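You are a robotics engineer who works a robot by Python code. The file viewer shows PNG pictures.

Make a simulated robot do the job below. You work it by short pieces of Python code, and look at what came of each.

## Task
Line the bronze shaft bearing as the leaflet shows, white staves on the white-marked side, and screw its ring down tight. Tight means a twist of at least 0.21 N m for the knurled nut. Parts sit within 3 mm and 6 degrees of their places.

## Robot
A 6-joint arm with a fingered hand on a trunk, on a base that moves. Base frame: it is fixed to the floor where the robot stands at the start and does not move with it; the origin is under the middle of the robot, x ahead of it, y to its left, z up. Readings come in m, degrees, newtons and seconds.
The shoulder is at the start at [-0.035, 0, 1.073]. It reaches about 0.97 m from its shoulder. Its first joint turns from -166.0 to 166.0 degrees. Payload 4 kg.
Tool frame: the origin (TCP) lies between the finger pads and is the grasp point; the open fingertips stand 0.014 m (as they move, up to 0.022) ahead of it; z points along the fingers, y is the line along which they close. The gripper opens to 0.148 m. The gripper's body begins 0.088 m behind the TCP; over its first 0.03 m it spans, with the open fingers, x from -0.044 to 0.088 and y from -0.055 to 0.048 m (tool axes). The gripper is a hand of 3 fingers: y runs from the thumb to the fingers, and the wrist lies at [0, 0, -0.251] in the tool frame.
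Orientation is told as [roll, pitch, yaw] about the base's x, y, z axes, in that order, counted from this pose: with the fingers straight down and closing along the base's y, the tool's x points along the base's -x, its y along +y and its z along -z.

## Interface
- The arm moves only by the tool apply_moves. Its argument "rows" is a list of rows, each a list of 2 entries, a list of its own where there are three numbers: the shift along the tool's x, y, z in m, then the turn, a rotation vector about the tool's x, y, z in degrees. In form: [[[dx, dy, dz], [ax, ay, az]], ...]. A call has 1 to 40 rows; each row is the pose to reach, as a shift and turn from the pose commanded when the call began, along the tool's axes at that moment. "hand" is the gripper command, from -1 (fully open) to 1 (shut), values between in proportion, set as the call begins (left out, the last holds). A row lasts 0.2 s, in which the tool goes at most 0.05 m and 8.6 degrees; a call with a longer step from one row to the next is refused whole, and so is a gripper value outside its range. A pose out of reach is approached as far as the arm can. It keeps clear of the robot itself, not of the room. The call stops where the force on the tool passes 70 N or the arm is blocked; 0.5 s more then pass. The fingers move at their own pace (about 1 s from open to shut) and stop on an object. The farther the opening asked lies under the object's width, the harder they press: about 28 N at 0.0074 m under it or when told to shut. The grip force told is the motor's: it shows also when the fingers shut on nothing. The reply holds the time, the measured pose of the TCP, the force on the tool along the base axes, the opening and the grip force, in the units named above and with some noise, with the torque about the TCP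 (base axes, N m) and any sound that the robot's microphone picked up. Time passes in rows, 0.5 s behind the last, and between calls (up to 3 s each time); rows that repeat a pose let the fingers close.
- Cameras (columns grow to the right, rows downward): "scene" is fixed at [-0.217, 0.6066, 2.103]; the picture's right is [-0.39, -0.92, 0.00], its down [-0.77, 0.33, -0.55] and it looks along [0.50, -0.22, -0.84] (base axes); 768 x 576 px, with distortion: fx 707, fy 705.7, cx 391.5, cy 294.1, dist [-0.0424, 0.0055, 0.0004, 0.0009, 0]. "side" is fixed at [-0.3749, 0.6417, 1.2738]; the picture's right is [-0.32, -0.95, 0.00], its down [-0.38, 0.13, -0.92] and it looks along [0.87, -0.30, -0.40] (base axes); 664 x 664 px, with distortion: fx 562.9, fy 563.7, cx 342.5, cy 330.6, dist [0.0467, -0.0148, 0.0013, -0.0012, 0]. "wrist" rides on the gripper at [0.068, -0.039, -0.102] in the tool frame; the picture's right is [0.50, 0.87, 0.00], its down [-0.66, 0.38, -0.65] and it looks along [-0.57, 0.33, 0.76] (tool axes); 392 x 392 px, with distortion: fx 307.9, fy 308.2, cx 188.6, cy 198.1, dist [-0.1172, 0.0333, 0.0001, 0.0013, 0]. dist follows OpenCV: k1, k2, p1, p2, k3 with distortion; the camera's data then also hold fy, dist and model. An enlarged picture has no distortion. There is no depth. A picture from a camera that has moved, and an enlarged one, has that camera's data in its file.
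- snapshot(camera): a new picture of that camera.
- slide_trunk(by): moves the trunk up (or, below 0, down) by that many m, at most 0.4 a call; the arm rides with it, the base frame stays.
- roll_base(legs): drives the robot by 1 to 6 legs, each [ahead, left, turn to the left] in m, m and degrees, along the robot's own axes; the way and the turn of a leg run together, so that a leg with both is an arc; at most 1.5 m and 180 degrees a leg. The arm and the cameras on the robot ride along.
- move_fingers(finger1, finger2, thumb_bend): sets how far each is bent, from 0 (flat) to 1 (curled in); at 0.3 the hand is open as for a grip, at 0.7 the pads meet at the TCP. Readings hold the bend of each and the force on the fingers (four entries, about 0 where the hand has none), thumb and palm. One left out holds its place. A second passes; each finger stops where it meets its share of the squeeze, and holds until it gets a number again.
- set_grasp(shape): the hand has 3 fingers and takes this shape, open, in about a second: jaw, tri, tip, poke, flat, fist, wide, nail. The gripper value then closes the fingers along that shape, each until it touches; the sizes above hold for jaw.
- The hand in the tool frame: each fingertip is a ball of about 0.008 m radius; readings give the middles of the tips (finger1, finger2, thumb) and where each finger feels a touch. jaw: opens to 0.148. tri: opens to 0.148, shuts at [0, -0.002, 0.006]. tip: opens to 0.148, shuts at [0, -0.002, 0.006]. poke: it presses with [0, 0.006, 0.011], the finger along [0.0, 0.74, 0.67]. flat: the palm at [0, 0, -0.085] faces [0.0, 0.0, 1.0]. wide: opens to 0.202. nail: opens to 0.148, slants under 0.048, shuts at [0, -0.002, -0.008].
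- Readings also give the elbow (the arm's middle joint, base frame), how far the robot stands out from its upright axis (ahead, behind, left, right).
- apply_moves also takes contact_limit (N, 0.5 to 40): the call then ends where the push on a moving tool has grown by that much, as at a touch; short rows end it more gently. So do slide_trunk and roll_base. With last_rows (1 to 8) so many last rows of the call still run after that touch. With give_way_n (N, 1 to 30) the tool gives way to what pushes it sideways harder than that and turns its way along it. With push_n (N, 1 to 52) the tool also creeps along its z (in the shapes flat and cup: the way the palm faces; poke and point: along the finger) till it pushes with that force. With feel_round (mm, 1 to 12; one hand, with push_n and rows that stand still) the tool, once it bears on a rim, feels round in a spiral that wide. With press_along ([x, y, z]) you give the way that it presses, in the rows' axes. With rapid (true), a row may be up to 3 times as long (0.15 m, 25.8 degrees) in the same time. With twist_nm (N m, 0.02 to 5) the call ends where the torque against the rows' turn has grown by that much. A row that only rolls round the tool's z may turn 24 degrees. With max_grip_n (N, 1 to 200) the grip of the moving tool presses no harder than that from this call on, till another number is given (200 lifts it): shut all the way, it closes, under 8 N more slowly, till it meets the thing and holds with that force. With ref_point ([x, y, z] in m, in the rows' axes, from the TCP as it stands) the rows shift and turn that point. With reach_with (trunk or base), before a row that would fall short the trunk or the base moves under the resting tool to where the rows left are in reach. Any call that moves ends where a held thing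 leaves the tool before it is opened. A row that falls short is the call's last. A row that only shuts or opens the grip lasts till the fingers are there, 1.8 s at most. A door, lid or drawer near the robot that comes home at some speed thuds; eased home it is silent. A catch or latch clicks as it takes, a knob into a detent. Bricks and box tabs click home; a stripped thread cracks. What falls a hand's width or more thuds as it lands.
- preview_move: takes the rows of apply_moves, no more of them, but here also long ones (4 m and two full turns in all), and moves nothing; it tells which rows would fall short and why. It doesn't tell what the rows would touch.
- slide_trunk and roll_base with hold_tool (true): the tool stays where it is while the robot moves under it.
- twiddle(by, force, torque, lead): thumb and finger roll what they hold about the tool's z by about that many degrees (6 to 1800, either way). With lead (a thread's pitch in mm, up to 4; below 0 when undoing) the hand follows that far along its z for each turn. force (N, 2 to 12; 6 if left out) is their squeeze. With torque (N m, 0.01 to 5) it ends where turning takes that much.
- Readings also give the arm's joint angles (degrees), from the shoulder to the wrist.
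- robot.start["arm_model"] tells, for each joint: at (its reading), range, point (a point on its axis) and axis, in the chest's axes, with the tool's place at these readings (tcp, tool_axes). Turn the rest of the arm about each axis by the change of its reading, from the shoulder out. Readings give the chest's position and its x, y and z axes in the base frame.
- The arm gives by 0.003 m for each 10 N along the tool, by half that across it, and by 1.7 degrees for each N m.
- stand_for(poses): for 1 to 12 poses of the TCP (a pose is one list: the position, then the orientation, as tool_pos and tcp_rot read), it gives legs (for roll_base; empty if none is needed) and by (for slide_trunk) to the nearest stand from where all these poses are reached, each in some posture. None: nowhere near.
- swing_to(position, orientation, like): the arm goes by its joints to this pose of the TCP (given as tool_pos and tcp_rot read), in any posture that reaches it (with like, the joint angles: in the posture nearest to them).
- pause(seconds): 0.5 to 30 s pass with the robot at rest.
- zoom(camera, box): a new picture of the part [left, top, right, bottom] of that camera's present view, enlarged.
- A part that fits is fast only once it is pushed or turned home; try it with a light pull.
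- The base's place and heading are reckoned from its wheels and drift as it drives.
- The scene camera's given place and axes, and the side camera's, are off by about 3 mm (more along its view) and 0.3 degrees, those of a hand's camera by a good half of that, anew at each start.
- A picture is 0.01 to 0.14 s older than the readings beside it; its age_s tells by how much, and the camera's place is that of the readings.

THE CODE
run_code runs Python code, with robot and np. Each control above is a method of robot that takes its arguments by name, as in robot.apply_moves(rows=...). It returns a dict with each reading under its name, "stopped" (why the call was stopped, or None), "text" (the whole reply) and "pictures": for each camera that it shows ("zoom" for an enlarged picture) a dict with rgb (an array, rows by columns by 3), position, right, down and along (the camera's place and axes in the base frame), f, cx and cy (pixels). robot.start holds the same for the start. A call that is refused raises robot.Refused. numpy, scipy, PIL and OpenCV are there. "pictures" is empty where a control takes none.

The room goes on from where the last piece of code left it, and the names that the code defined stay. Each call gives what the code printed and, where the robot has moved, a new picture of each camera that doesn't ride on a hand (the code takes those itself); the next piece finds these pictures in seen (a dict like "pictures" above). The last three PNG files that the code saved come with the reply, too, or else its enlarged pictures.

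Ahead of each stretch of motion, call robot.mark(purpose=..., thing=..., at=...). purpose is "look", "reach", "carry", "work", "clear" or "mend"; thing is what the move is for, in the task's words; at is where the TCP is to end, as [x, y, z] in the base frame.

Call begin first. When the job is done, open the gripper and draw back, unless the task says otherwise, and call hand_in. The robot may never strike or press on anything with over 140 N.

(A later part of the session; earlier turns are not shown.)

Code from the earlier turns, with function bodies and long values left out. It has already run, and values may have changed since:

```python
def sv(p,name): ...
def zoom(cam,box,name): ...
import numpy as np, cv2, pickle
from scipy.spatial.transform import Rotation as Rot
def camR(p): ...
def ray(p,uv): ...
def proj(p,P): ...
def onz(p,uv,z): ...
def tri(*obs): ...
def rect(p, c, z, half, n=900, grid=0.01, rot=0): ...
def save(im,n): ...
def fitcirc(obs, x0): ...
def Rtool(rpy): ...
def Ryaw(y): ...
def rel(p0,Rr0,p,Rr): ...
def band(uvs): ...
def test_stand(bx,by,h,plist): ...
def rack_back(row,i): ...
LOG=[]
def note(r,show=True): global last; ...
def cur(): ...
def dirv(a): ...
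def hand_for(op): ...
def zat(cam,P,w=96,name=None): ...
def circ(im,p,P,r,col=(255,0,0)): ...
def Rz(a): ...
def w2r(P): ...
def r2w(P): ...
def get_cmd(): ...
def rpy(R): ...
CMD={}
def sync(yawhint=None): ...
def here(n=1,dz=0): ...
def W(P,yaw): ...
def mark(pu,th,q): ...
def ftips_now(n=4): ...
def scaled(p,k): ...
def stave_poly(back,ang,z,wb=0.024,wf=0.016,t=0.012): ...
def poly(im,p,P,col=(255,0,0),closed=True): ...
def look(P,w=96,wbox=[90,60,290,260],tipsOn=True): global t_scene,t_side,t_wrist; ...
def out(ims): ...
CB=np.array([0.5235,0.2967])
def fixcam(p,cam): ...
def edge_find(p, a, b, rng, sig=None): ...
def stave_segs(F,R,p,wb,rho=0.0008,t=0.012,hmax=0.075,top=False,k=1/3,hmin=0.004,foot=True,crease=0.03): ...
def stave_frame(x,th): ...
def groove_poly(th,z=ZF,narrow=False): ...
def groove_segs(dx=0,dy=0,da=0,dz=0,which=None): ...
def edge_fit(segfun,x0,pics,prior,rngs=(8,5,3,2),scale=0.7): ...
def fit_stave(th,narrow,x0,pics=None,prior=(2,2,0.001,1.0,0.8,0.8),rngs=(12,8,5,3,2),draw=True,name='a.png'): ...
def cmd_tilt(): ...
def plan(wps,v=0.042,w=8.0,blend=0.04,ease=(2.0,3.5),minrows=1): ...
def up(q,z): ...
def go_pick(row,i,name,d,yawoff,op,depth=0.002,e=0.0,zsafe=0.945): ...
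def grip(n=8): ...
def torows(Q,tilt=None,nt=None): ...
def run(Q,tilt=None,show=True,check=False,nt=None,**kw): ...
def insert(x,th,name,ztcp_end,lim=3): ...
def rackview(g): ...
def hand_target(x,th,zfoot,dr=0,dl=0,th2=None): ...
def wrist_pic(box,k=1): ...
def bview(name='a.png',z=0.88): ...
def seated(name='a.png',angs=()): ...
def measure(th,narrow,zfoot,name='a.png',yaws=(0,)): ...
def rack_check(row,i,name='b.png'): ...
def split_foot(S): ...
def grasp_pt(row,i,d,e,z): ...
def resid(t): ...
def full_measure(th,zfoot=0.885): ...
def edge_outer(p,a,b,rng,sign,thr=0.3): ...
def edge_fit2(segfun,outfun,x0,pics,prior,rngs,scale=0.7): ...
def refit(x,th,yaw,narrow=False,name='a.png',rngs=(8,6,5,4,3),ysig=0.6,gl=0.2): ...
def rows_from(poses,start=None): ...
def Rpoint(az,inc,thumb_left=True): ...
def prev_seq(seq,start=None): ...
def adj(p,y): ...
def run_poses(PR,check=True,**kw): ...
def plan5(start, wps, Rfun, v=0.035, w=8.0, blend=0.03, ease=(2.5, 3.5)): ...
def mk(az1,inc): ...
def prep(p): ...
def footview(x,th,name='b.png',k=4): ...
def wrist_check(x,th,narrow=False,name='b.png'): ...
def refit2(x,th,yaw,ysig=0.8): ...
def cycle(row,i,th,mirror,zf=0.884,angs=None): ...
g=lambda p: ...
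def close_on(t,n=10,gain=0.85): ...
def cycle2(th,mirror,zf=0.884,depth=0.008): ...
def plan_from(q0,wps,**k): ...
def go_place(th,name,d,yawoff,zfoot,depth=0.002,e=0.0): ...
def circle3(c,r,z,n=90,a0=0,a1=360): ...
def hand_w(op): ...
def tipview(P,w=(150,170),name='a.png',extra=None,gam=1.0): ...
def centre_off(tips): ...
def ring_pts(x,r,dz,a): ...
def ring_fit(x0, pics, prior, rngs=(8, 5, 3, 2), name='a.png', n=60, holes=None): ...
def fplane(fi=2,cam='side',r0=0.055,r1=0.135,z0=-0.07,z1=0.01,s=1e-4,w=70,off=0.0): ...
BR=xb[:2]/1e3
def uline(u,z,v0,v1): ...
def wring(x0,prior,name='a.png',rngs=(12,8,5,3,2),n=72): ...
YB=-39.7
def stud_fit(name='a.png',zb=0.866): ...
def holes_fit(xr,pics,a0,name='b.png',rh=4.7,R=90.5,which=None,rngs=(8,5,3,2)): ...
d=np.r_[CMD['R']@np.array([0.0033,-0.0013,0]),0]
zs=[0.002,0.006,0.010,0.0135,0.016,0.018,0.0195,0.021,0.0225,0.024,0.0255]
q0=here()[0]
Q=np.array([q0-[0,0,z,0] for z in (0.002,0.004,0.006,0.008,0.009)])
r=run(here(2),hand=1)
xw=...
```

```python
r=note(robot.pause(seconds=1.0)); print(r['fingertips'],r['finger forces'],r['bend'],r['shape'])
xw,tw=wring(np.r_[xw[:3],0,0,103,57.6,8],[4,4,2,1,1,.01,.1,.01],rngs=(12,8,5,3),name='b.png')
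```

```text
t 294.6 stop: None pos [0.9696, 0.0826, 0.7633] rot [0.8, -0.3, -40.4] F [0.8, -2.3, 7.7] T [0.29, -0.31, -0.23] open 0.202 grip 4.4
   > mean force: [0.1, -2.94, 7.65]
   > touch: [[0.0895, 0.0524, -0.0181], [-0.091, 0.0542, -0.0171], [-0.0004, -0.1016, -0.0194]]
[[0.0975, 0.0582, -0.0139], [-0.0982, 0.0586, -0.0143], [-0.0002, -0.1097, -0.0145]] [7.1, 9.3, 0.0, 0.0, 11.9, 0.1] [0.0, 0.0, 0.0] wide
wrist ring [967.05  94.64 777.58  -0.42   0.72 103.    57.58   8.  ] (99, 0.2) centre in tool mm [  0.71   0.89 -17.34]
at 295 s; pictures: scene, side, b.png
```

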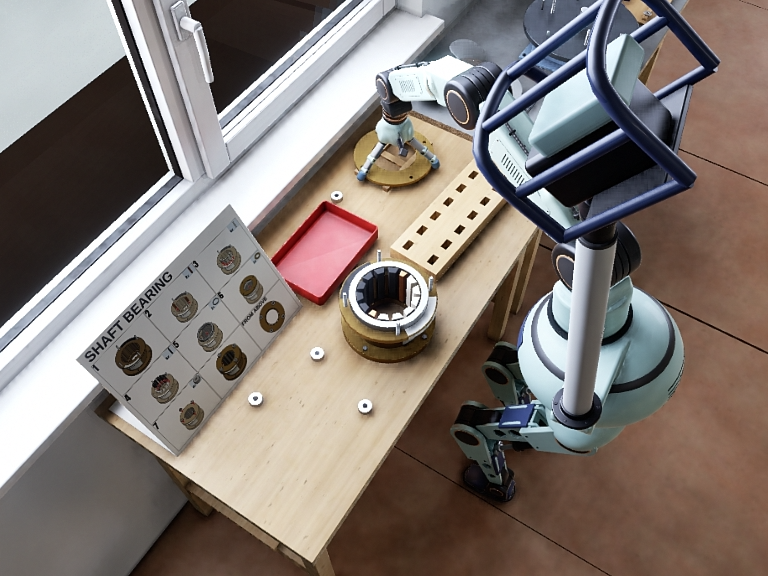

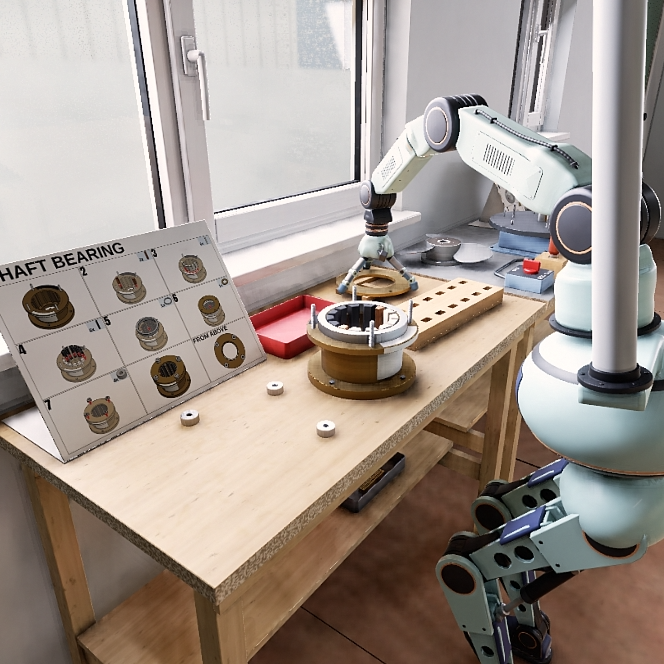

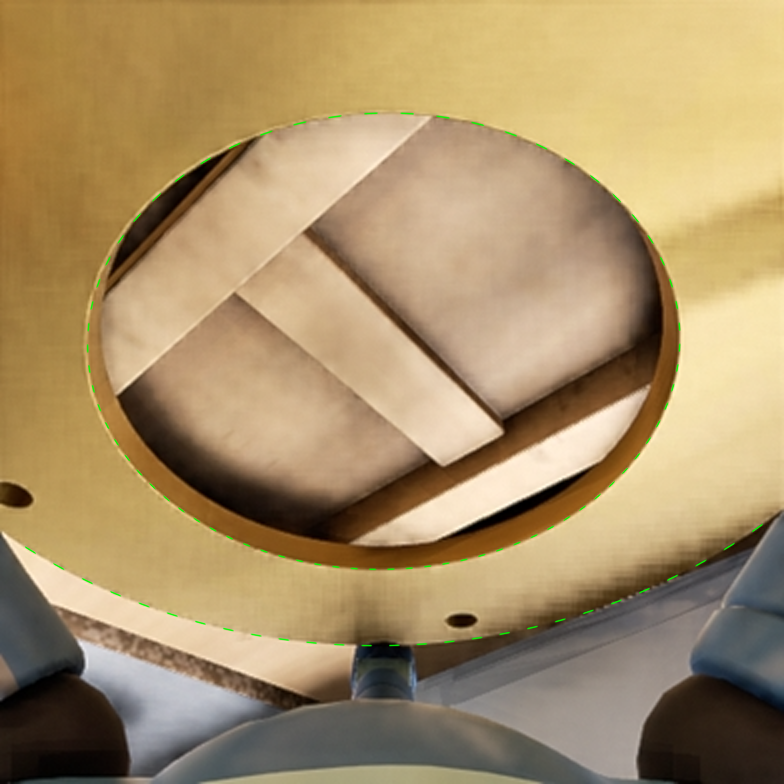

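```python
q0=here()[0]
Q=np.array([q0+[0,0,z,0] for z in (0.0015,0.003,0.0045,0.006,0.0075,0.009,0.0105,0.012)])
mark('carry','bronze ring',W(np.r_[CB,0.87],YB-16))
r=run(Q,hand=1); print(r['fingertips'],r['finger forces'],r['bend'])
xw,tw=wring(np.r_[xw[:2],r2w(CMD['p'])[2]*1e3+15,0,0,103,57.6,8],[4,4,4,1,1,.01,.1,.01],rngs=(16,12,8,5,3),name='b.png')
print(tipview(np.r_[BR,0.785],w=(120,125)))
```

```text
t 296.7 stop: None pos [0.9696, 0.0848, 0.7724] rot [0.0, -0.3, -40.0] F [-0.9, -1.1, 1.6] T [0.01, -0.03, -0.03] open 0.2001 grip 5.0
   > touch: [[0.0888, 0.0524, -0.009], [-0.0914, 0.0541, -0.0079], [-0.0007, -0.1017, -0.0093]]
   > joints allow a turn about the tool's z of: [210.0, -130.0]
[[0.0957, 0.0544, -0.0104], [-0.0967, 0.0573, -0.0139], [0.0008, -0.108, -0.0134]] [2.3, 2.4, 0.1, 0.0, 3.0, 0.1] [0.05, 0.03, 0.0]
wrist ring [967.68  94.08 781.1    0.08   0.29 103.    57.57   8.  ] (99, 0.18) centre in tool mm [-0.13  0.87 -8.86]
[[0.9281 0.1965 0.7826]
 [1.078  0.0758 0.7861]
 [0.8974 0.0109 0.7856]]
at 297 s; pictures: scene, side, b.png, a.png
```

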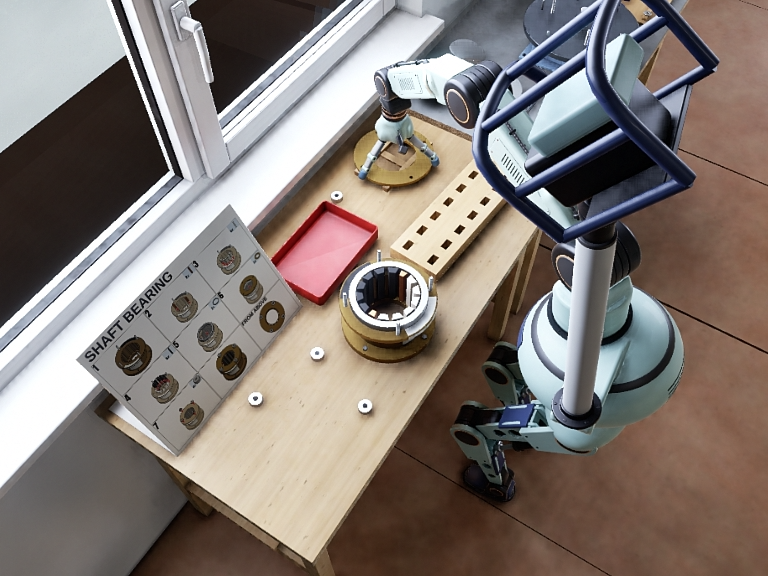

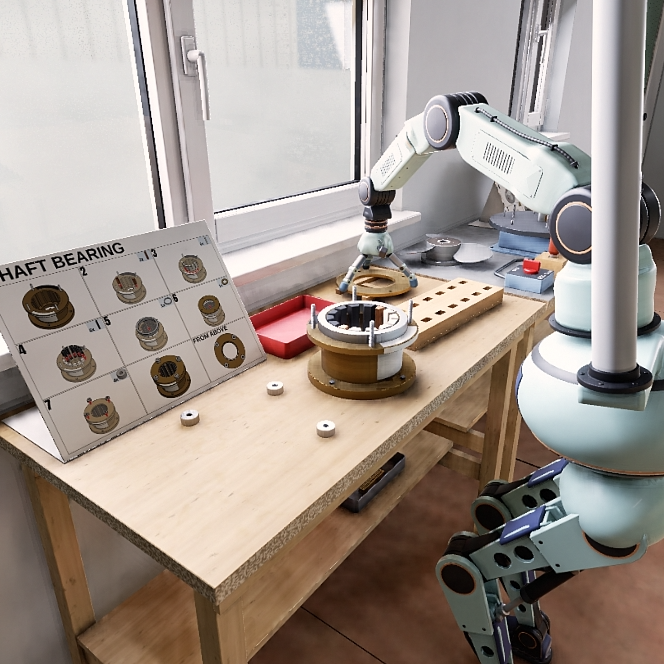

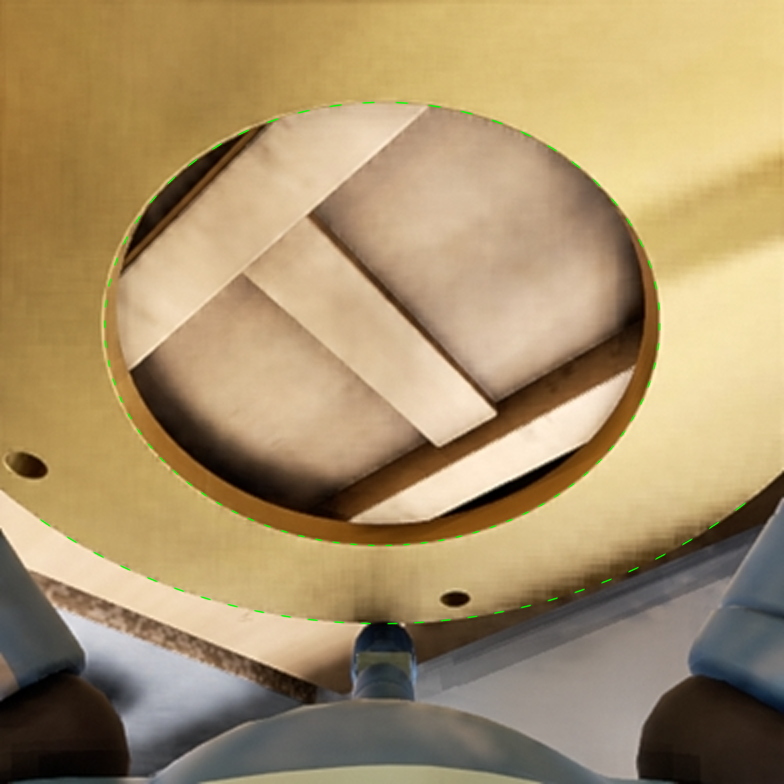

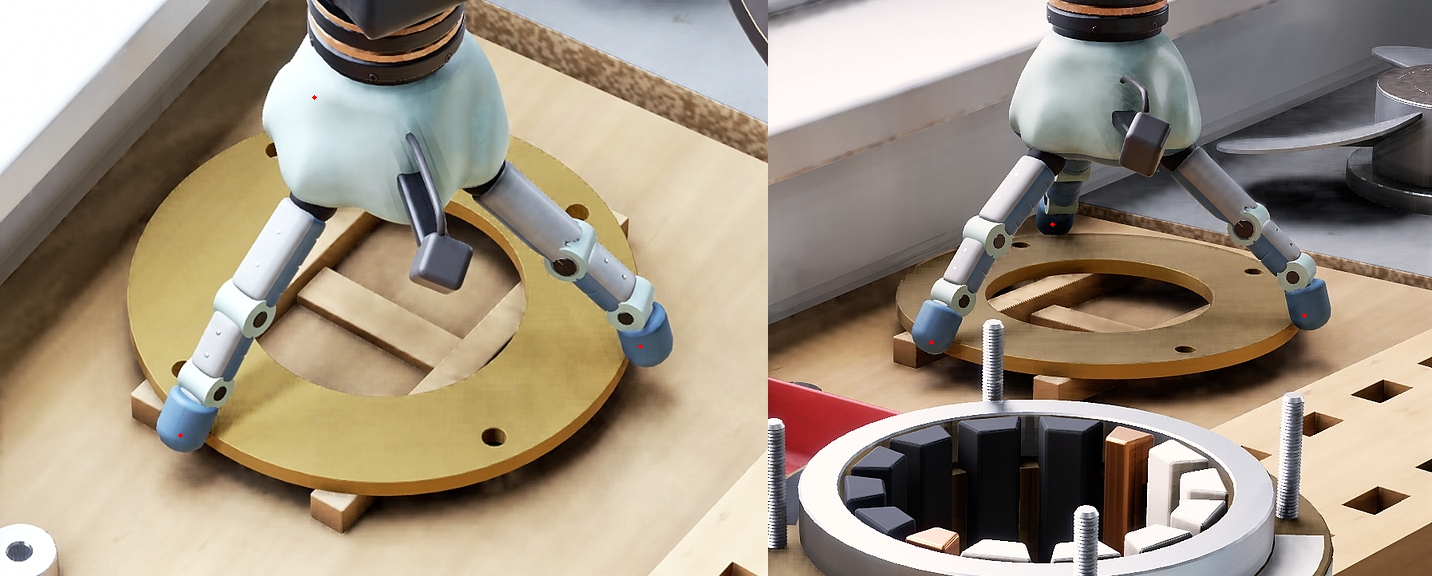

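```python
pw=wrist_pic([0,0,392,392],2)
cw=xw[:2]/1e3; zt=xw[2]/1e3
im,topx,inv=rect(pw,cw,zt-0.008,0.07,n=840,grid=0.01)
S_=dirv(30);T_=dirv(120)
for s_ in (-0.048,-0.032,0.032,0.048):
    cv2.line(im,topx(*(cw+s_*S_-0.07*T_)),topx(*(cw+s_*S_+0.07*T_)),(0,255,0),1)
cv2.circle(im,topx(*cw),int(0.0577/0.14*840),(255,0,0),1)
save(im,'a.png'); print(cw,zt)
```

```text
[0.9677 0.0941] 0.7811001012927391
at 297 s; pictures: a.png
```

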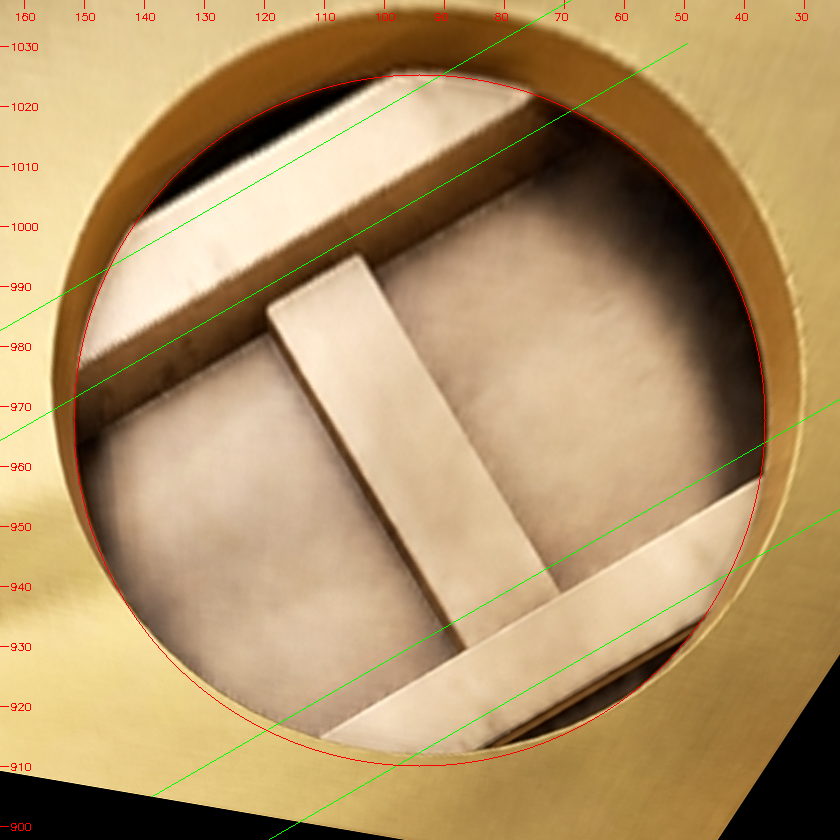

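```python
q0=here()[0]; q=up(q0,0.813)
mark('mend','bronze ring',q)
r=run(plan([q],v=0.02,ease=(1.5,2)),hand=-1)
r=note(robot.set_grasp(shape='flat')); print(r['fingertips'],r['bend'])
r=note(robot.move_fingers(finger2=0.46)); print(r['fingertips'],r['bend'],r['shape'])
print(tipview(np.r_[BR,0.82],w=(120,125)))
```

```text
t 298.1 stop: None pos [0.9691, 0.0832, 0.814] rot [-0.1, -0.2, -40.0] F [0.6, 0.5, 1.0] T [0.02, -0.01, 0.01] open 0.2021 grip 0.0
   > joints allow a turn about the tool's z of: [210.0, -130.0]
t 299.0 stop: None pos [0.9692, 0.0832, 0.8136] rot [-0.1, -0.2, -40.0] F [0.4, -0.5, 0.5] T [0.02, 0.01, 0.0] open 0.0001 grip 0.1
[[0.0183, 0.016, 0.0165], [-0.019, 0.0096, 0.0161], [0.0003, 0.028, -0.0055]] [0.57, 0.57, 0.78]
t 300.3 stop: None pos [0.9692, 0.0832, 0.8136] rot [-0.1, -0.2, -40.0] F [0.6, -0.3, -0.6] T [0.01, -0.03, -0.01] open 0.0202 grip 0.0
   > mean force: [-0.16, -0.27, 0.1]
[[0.0124, 0.0114, 0.014], [-0.0294, 0.0161, 0.0173], [0.0001, 0.0327, -0.0106]] [0.61, 0.51, 0.79] fingers
[[0.9648 0.1102 0.7995]
 [0.9999 0.0871 0.7962]
 [0.9878 0.1187 0.8241]]
at 300 s; pictures: scene, side, a.png
```

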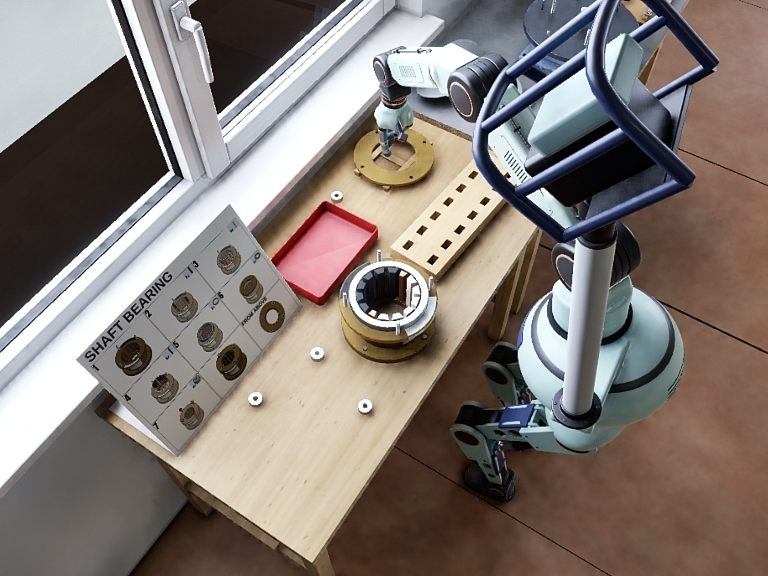

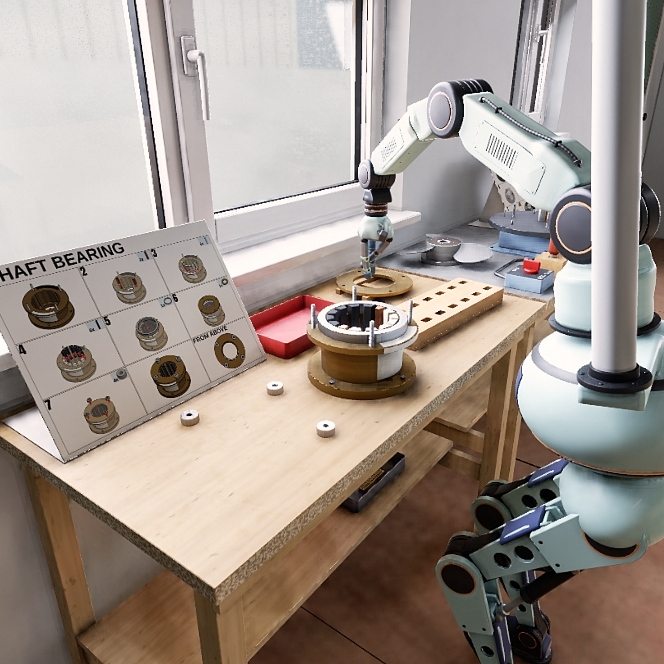

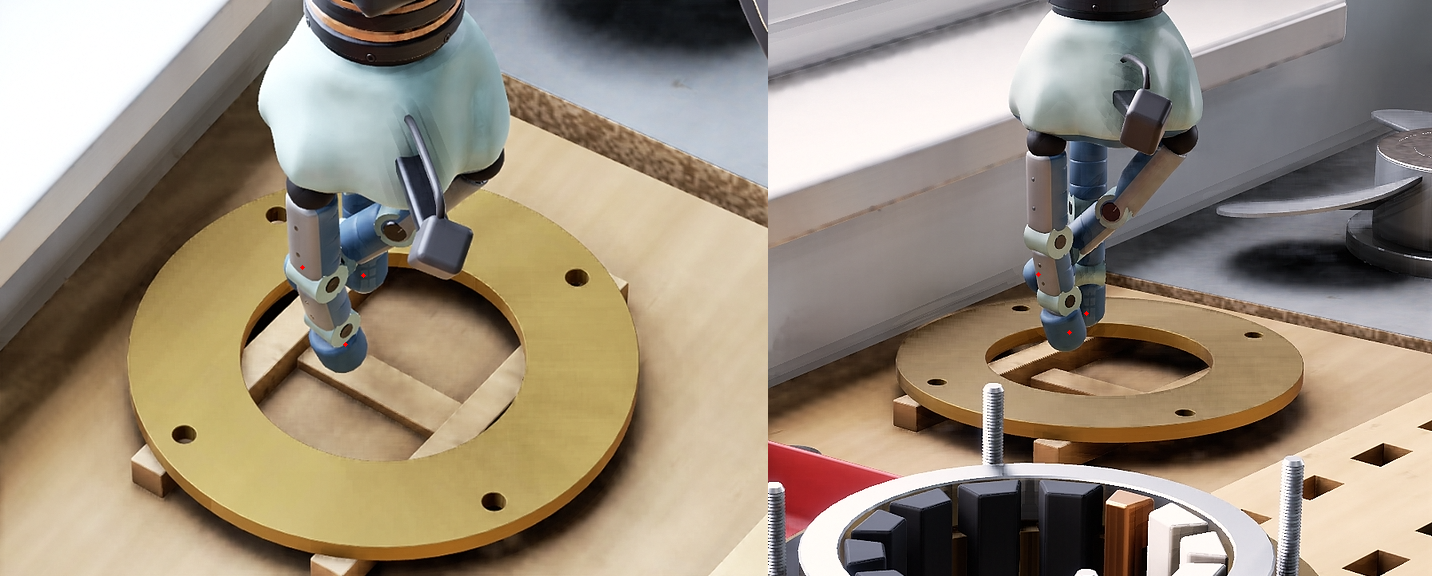

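```python
r=note(robot.pause(seconds=0.5)); print(r['fingertips'],r['bend'],r['shape'])
pa=zat('side',r2w(CMD['p'])+[0,0,0.03],70); sv(pa,'a.png')
p=robot.snapshot(camera='wrist')['pictures']['wrist']; save(cv2.resize(p['rgb'],None,fx=2,fy=2,interpolation=cv2.INTER_CUBIC),'b.png')
for l in LOG:
    if l.get('shape')=='fingers': print(l['time_s'],l['bend'],l['fingertips'],l['finger forces'],l['grasp_force'])
```

```text
t 300.8 stop: None pos [0.9692, 0.0832, 0.8136] rot [-0.1, -0.2, -40.0] F [0.8, 0.3, -0.5] T [0.01, -0.01, -0.01] open 0.0202 grip 0.0
   > mean force: [-0.12, 0.28, 0.18]
[[0.0124, 0.0114, 0.014], [-0.0386, 0.022, 0.0173], [0.0001, 0.0327, -0.0106]] [0.61, 0.47, 0.79] fingers
135.3 [0.38, 0.38, 0.34] [[0.0581, 0.0332, 0.0081], [-0.0577, 0.0334, 0.0079], [-0.0001, -0.0769, 0.0062]] [0.0, 0.1, 0.1, 0.1, 0.1, 0.1] 0.0
136.4 [0.39, 0.39, 0.35] [[0.0569, 0.0318, 0.0077], [-0.0555, 0.0324, 0.0069], [-0.0001, -0.0769, 0.0062]] [1.5, 1.5, 0.0, 0.0, 0.0, 0.0] 1.5
137.3 [0.39, 0.39, 0.35] [[0.0569, 0.0318, 0.0077], [-0.0555, 0.0324, 0.0069], [-0.0001, -0.0769, 0.0062]] [1.5, 1.4, 0.1, 0.1, 0.1, 0.1] 1.9
138.2 [0.39, 0.4, 0.35] [[0.0575, 0.0308, 0.007], [-0.0546, 0.0304, 0.0071], [-0.0001, -0.0769, 0.0062]] [3.0, 2.9, 0.0, 0.0, 0.0, 0.1] 3.0
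144.6 [0.39, 0.4, 0.35] [[0.0575, 0.0308, 0.007], [-0.0546, 0.0304, 0.0071], [-0.0001, -0.0769, 0.0062]] [2.9, 2.8, 0.0, 0.1, 0.0, 0.0] 2.8
146.0 [0.39, 0.4, 0.35] [[0.0575, 0.0308, 0.007], [-0.0546, 0.0304, 0.0071], [-0.0001, -0.0769, 0.0062]] [2.8, 2.8, 0.0, 0.0, 0.0, 0.0] 2.9
284.2 [0.0, 0.0, 0.0] [[0.0968, 0.0566, -0.0137], [-0.0977, 0.0558, -0.0142], [-0.0004, -0.111, -0.0139]] [0.1, 0.0, 0.0, 0.1, 0.1, 0.0] 0.1
288.4 [0.0, 0.0, 0.01] [[0.0983, 0.057, -0.014], [-0.0977, 0.0558, -0.0142], [0.0004, -0.112, -0.0145]] [0.1, 0.0, 0.0, 0.1, 0.0, 0.0] 0.0
291.1 [0.0, 0.0, 0.0] [[0.0987, 0.0566, -0.0156], [-0.1002, 0.0561, -0.0155], [-0.0002, -0.1123, -0.0146]] [1.8, 3.9, 0.1, 0.1, 1.8, 0.0] 3.8
293.0 [0.0, 0.0, 0.0] [[0.0986, 0.0573, -0.0148], [-0.0984, 0.0588, -0.0161], [-0.0002, -0.1097, -0.0145]] [6.2, 7.9, 0.0, 0.1, 8.8, 0.0] 11.4
300.3 [0.61, 0.51, 0.79] [[0.0124, 0.0114, 0.014], [-0.0294, 0.0161, 0.0173], [0.0001, 0.0327, -0.0106]] [0.0, 0.0, 0.0, 0.1, 0.1, 0.0] 0.0
300.8 [0.61, 0.47, 0.79] [[0.0124, 0.0114, 0.014], [-0.0386, 0.022, 0.0173], [0.0001, 0.0327, -0.0106]] [0.0, 0.1, 0.0, 0.0, 0.0, 0.0] 0.0
at 301 s; pictures: scene, side, a.png, b.png
```

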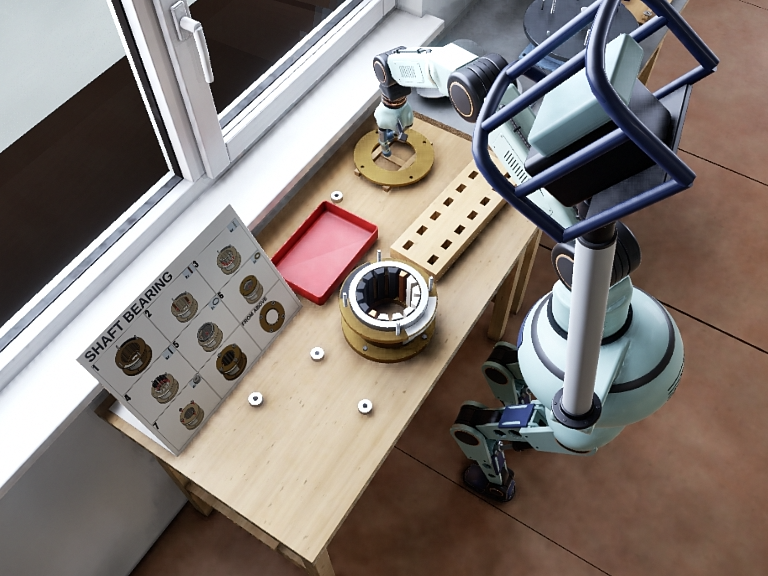

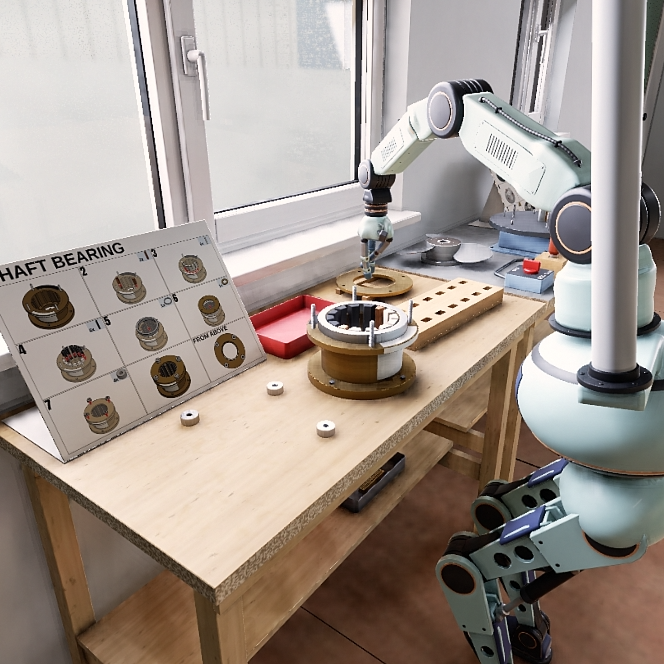

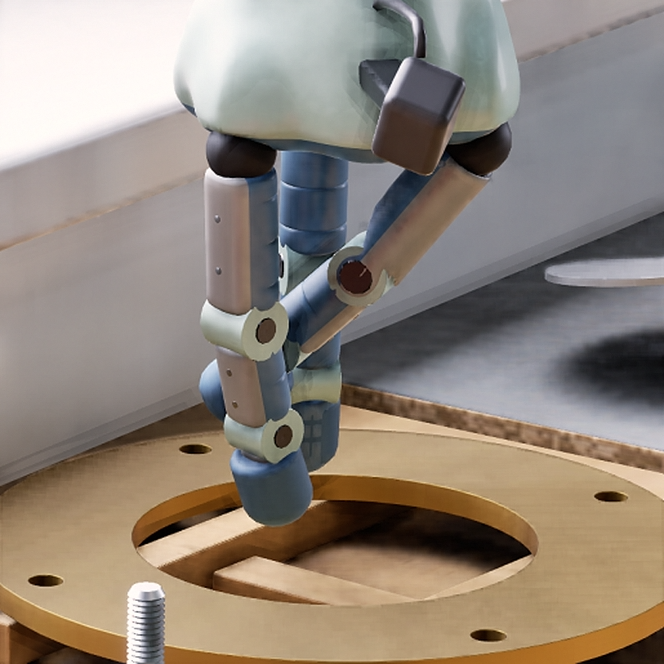

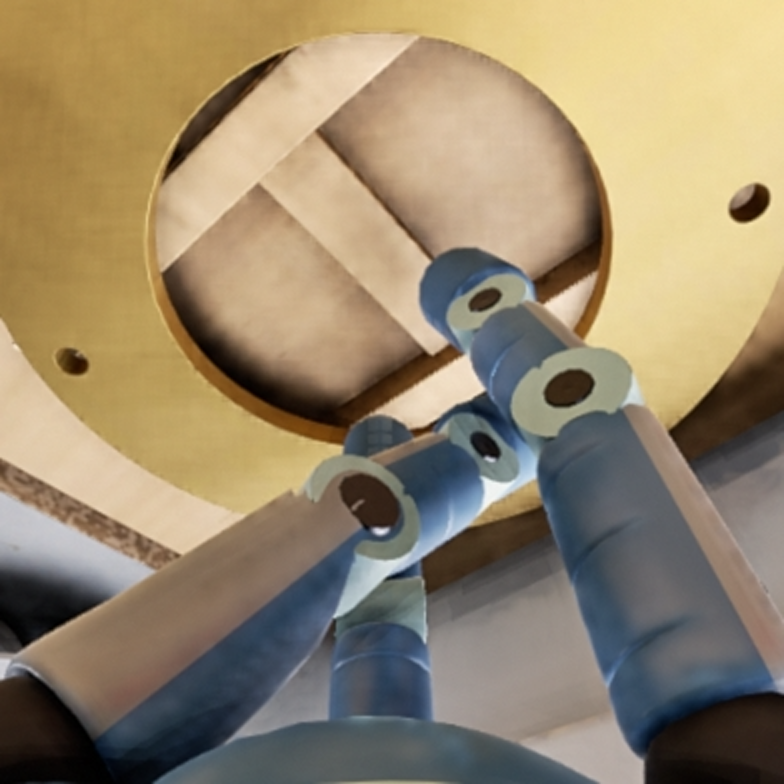

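```python
def fstate(r): 
    T=np.array(r['fingertips']); print('a',np.round(np.linalg.norm(T[:,:2],axis=1)*1e3,1),'z',T[:,2]*1e3,'bend',r['bend'],'forces',r['finger forces'],r['fingertips'])
r=note(robot.move_fingers(finger1=0.47,finger2=0.47,thumb_bend=0.5)); fstate(r)
r=note(robot.pause(seconds=1.5)); fstate(r)
pa=zat('side',r2w(CMD['p'])+[0,0,0.03],70); sv(pa,'a.png')
```

```text
t 302.1 stop: None pos [0.9692, 0.0832, 0.8136] rot [-0.1, -0.2, -40.0] F [0.2, 0.1, 0.3] T [0.0, 0.0, -0.01] open 0.0339 grip 0.2
   > mean force: [-0.07, -0.05, -0.21]
a [44.5 67.2  8.7] z [ 9.9 12.6  8.6] bend [0.5, 0.36, 0.31] forces [0.0, 0.0, 0.0, 0.1, 0.0, 0.0] [[0.0385, 0.0224, 0.0099], [-0.0585, 0.033, 0.0126], [0.0003, -0.0087, 0.0086]]
t 303.6 stop: None pos [0.9692, 0.0832, 0.8136] rot [-0.1, -0.2, -40.0] F [0.8, -0.2, 0.4] T [-0.01, 0.0, 0.03] open 0.0679 grip 0.0
   > mean force: [0.02, -0.34, -0.02]
a [50.7 63.6 45.5] z [6.  8.  5.6] bend [0.47, 0.4, 0.5] forces [0.1, 0.0, 0.1, 0.0, 0.0, 0.0] [[0.044, 0.0252, 0.006], [-0.0553, 0.0314, 0.008], [-0.0006, -0.0455, 0.0056]]
at 304 s; pictures: scene, side, a.png
```

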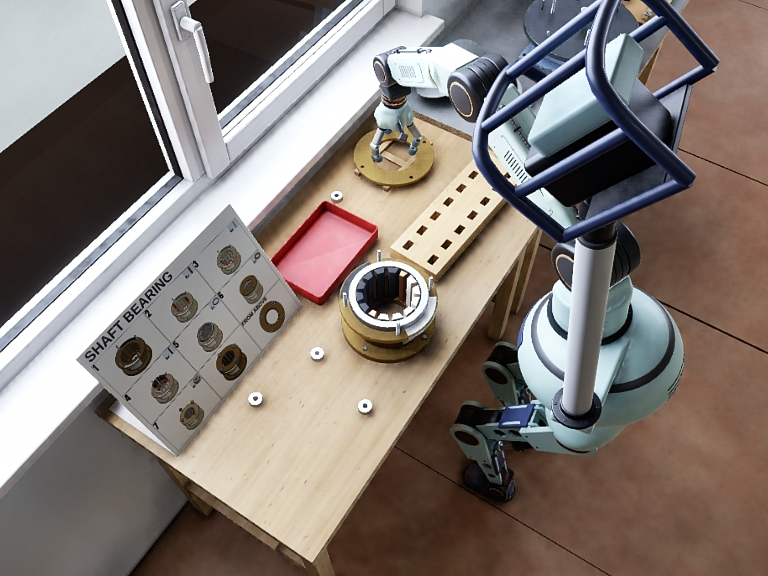

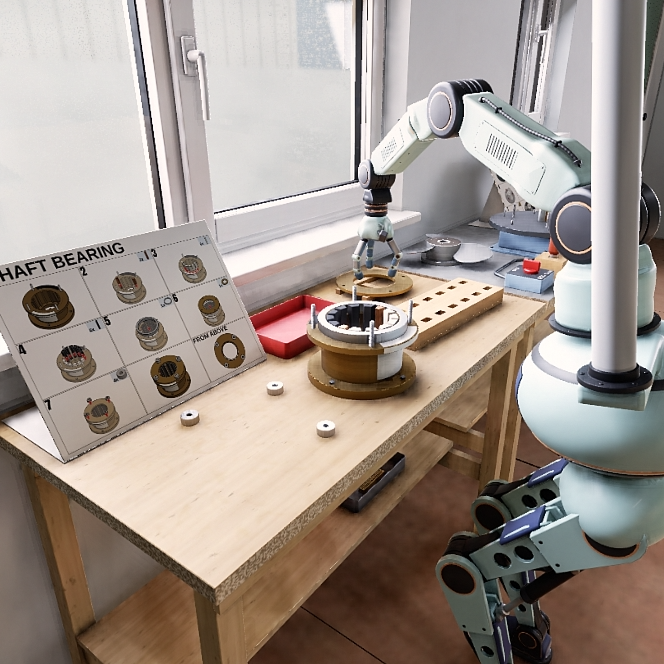

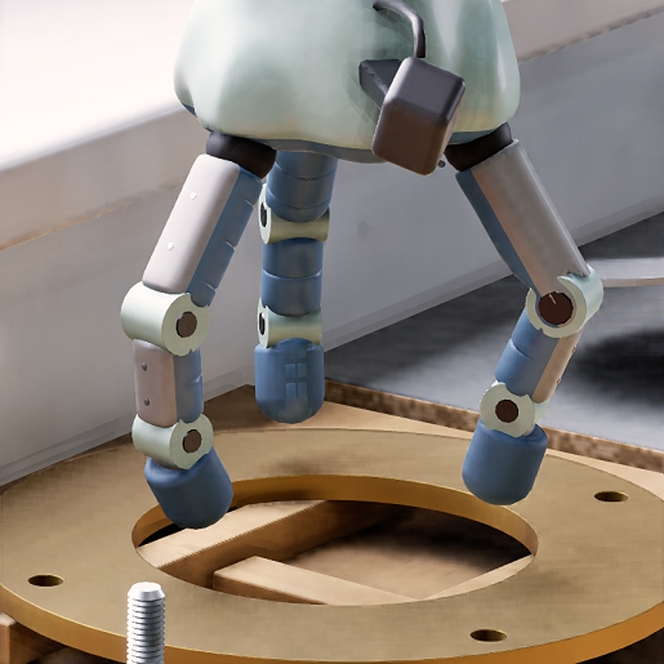

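```python
BRw=np.array([0.9672,0.0938]); ZBT=0.7822
def band_pose(c,ang,zthumb,tilt=13.6,at=0.045,rt=0.048):
    Y=ang-90; tv=tilt*dirv(ang-90); R=Rot.from_rotvec(np.radians(np.r_[tv,0])).as_matrix()@Ryaw(Y)
    Pt=np.r_[c+rt*dirv(ang),zthumb]; P=Pt-R@np.array([0,-at,0.006])
    return W(P,Y),tv,R,P
q,tv,R,P=band_pose(BRw,120,ZBT+0.016)
print(q,tv,[np.round(P+R@np.r_[0.045*dirv(a),0.006]-np.r_[BRw,ZBT],4) for a in (30,150,-90)])
r=note(robot.set_grasp(shape='jaw')); fstate(r)
q0=here()[0]
Q=plan([up((q0+q)/2,0.822),q],blend=[0.03],ease=(1.5,2.5),w=7.5)
mark('reach','bronze ring',band_pose(BRw,120,ZBT-0.0115)[0])
r=run(Q,tilt=tv,nt=(2,len(Q)-1),hand=hand_for(0.074),check=True); fstate(r)
xw,tw=wring(np.r_[BRw*1e3,ZBT*1e3,0,0,103,57.6,8],[4,4,3,.3,.3,.01,.1,.01],rngs=(24,16,12,8,5,3),name='b.png')
print(tipview(np.r_[BRw+0.04*dirv(120),0.80],w=(110,115)))
```

```text
[ 0.925   0.1625  0.8141 29.7   ] [11.7779  6.8   ] [array([-0.0906,  0.0789,  0.0319]), array([-0.0231,  0.1179,  0.0319]), array([-0.024 ,  0.0416,  0.016 ])]
t 304.5 stop: None pos [0.9692, 0.0832, 0.8136] rot [-0.1, -0.2, -40.0] F [-0.2, 0.6, 0.3] T [0.0, -0.01, -0.04] open 0.1448 grip 0.1
a [82.2 82.2 80.6] z [5.7 6.  7.6] bend [0.3, 0.3, 0.31] forces [0.1, 0.0, 0.1, 0.0, 0.0, 0.0] [[0.0712, 0.041, 0.0057], [-0.0713, 0.0409, 0.006], [-0.0004, -0.0806, 0.0076]]
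t 307.4 stop: None pos [0.9251, 0.1635, 0.8149] rot [13.3, 0.0, 29.5] F [-0.6, 0.1, -0.1] T [-0.01, 0.0, 0.02] open 0.0733 grip 0.0
   > joints allow a turn about the tool's z of: [290.0, -50.0]
a [43.6 44.9 44.6] z [5.  6.  6.7] bend [0.5, 0.5, 0.5] forces [0.0, 0.0, 0.1, 0.1, 0.0, 0.0] [[0.0376, 0.0221, 0.005], [-0.0392, 0.0219, 0.006], [0.0002, -0.0446, 0.0067]]
wrist ring [971.42  99.67 775.75  -0.71  -0.33 103.    57.68   8.  ] (32, 0.74) centre in tool mm [ -6.63 -94.04  17.23]
[[0.8781 0.1728 0.815 ]
 [0.9446 0.2113 0.8139]
 [0.9427 0.1357 0.7976]]
at 307 s; pictures: scene, side, b.png, a.png
```

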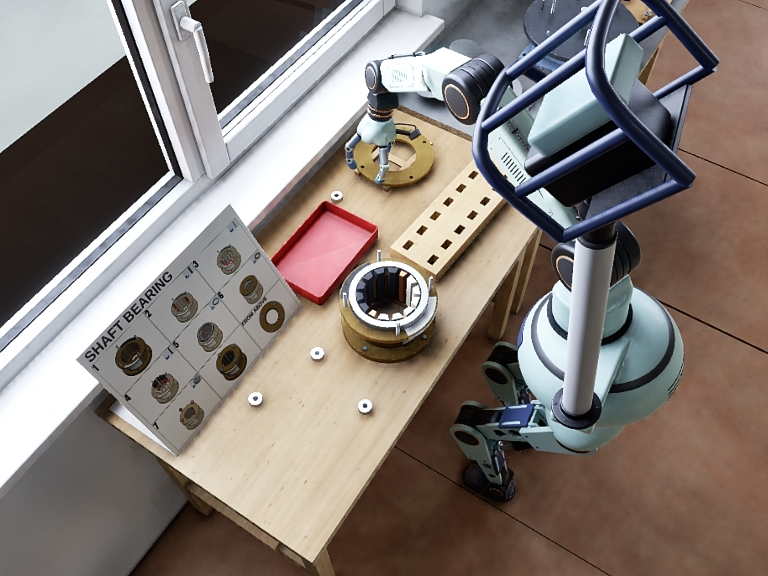

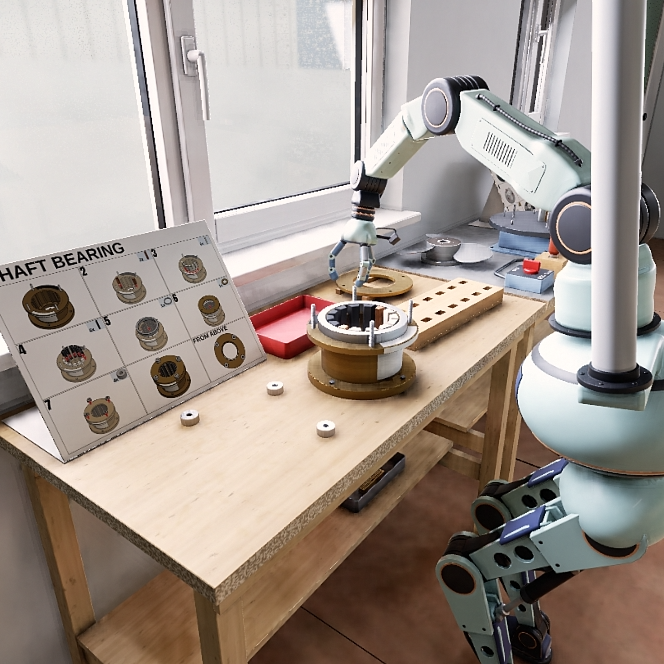

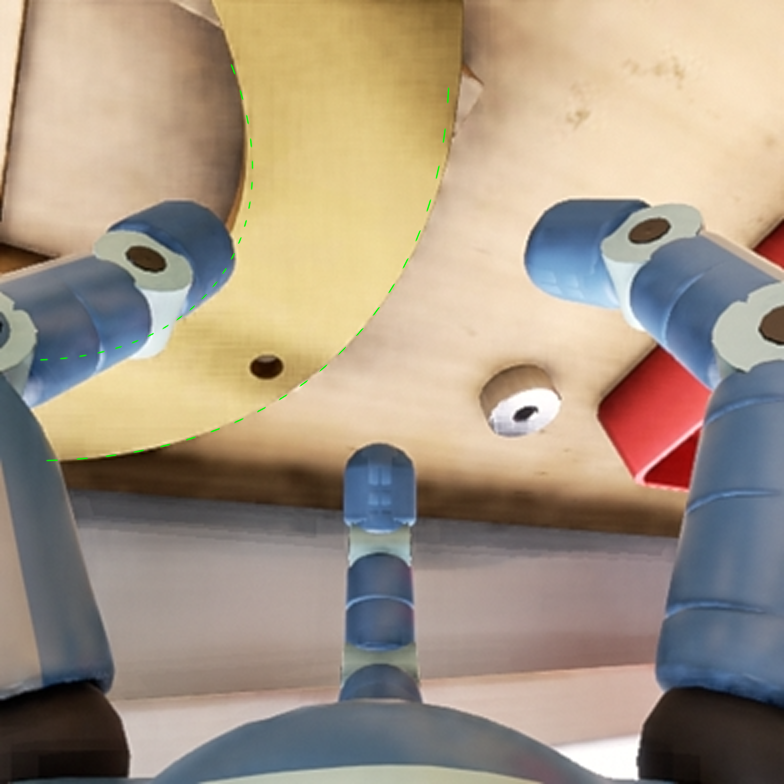

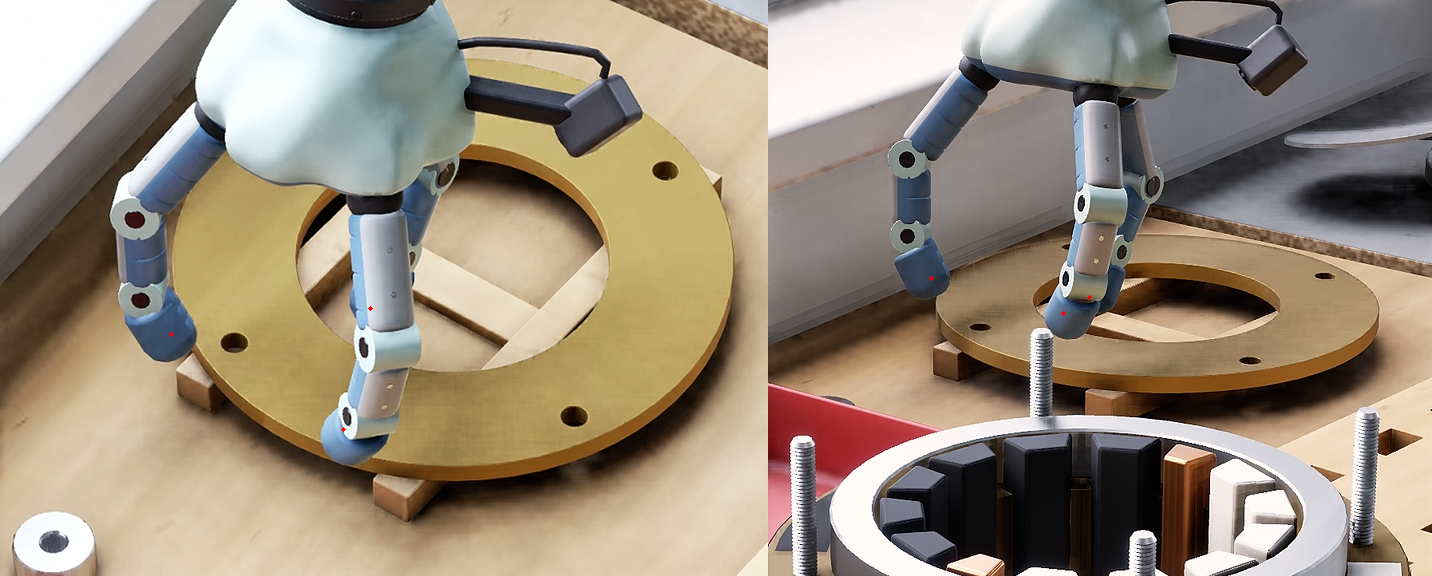

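```python
xw,tw=wring(np.r_[BRw*1e3,ZBT*1e3,0,0,103.1,57.6,8],[3,3,0.7,.1,.1,.01,.1,.01],rngs=(10,8,5,3),name='b.png')
pw=wrist_pic([0,0,392,392],2); yh=holes_fit(xw,[pw],5.6,which=[(1,)],rngs=(14,10,6,4,3),name='a.png')
```

```text
wrist ring [967.92  92.75 781.44  -0.02  -0.05 103.1   57.68   8.  ] (33, 0.23) centre in tool mm [ -0.12 -96.83  10.71]
holes ang,R,r,dx,dy [ 5.7  90.33  4.86  0.   -0.04] (12, 0.1)
at 307 s; pictures: b.png, a.png
```

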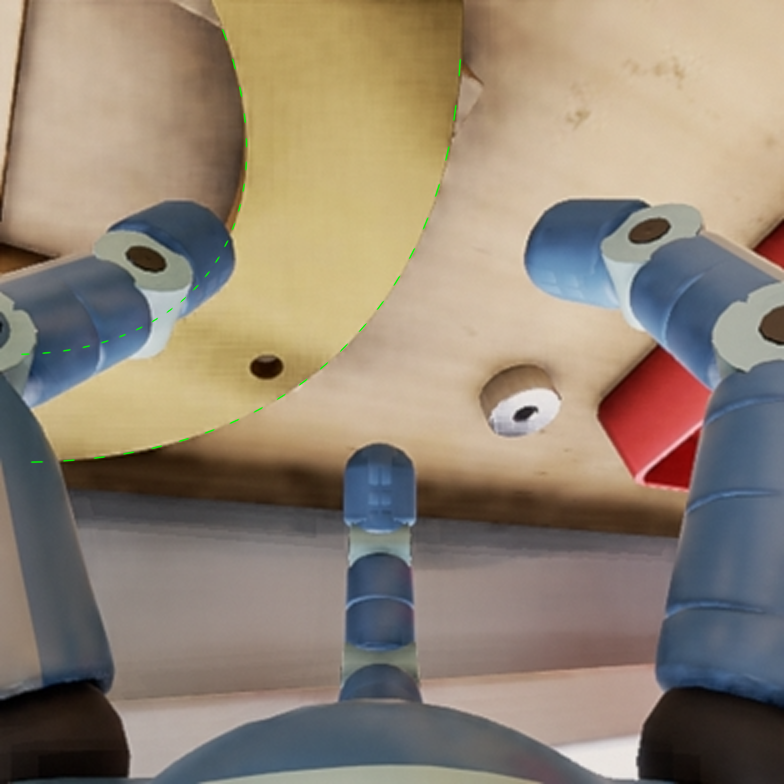

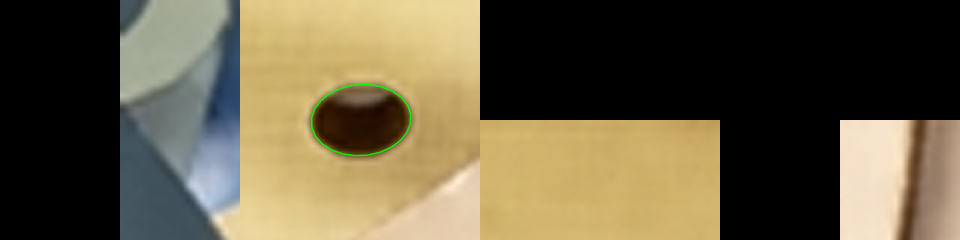

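```python
BRw=xw[:2]/1e3
q,tv,R,P=band_pose(BRw,120,0.7675,rt=0.0476); q0=here()[0]; dz=q0[2]-q[2]; print(dz)
zs=np.r_[np.arange(0.004,dz-0.006,0.005),np.linspace(dz-0.005,dz,5)]
Q=np.array([np.r_[q0[:2]+(q-q0)[:2]*min(1,(i+1)/2),q0[2]-z,q[3]] for i,z in enumerate(zs)])
r=run(Q,tilt=tv,nt=1,contact_limit=3); fstate(r)
print(tipview(np.r_[BRw+0.06*dirv(120),0.785],w=(80,85)))
p=robot.snapshot(camera='wrist')['pictures']['wrist']; save(cv2.resize(p['rgb'],None,fx=2,fy=2,interpolation=cv2.INTER_CUBIC),'b.png')
```

```text
0.03070000000000006
t 310.2 stop: stopped in row 10: the force on the tool changed by as much as was asked; the commanded pose now lies on the row's line, as far along as the tool got pos [0.9258, 0.1606, 0.7847] rot [13.2, 0.0, 29.5] F [-0.3, 0.0, 0.7] T [-0.02, -0.02, 0.01] open 0.0732 grip 0.2
   > touch: [-, -, [0.0002, -0.0478, 0.0141]]
   > joints allow a turn about the tool's z of: [290.0, -50.0]
   > stopped in row 10: the force on the tool changed by as much as was asked; the commanded pose now lies on the row's line, as far along as the tool got
a [45.  44.9 44.6] z [4.6 6.  6.7] bend [0.5, 0.5, 0.5] forces [0.1, 0.1, 0.0, 0.0, 0.6, 0.1] [[0.0392, 0.022, 0.0046], [-0.0392, 0.0219, 0.006], [0.0002, -0.0446, 0.0067]]
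[[0.8778 0.1703 0.786 ]
 [0.9456 0.2097 0.7845]
 [0.9437 0.1341 0.7683]]
at 310 s; pictures: scene, side, a.png, b.png
```

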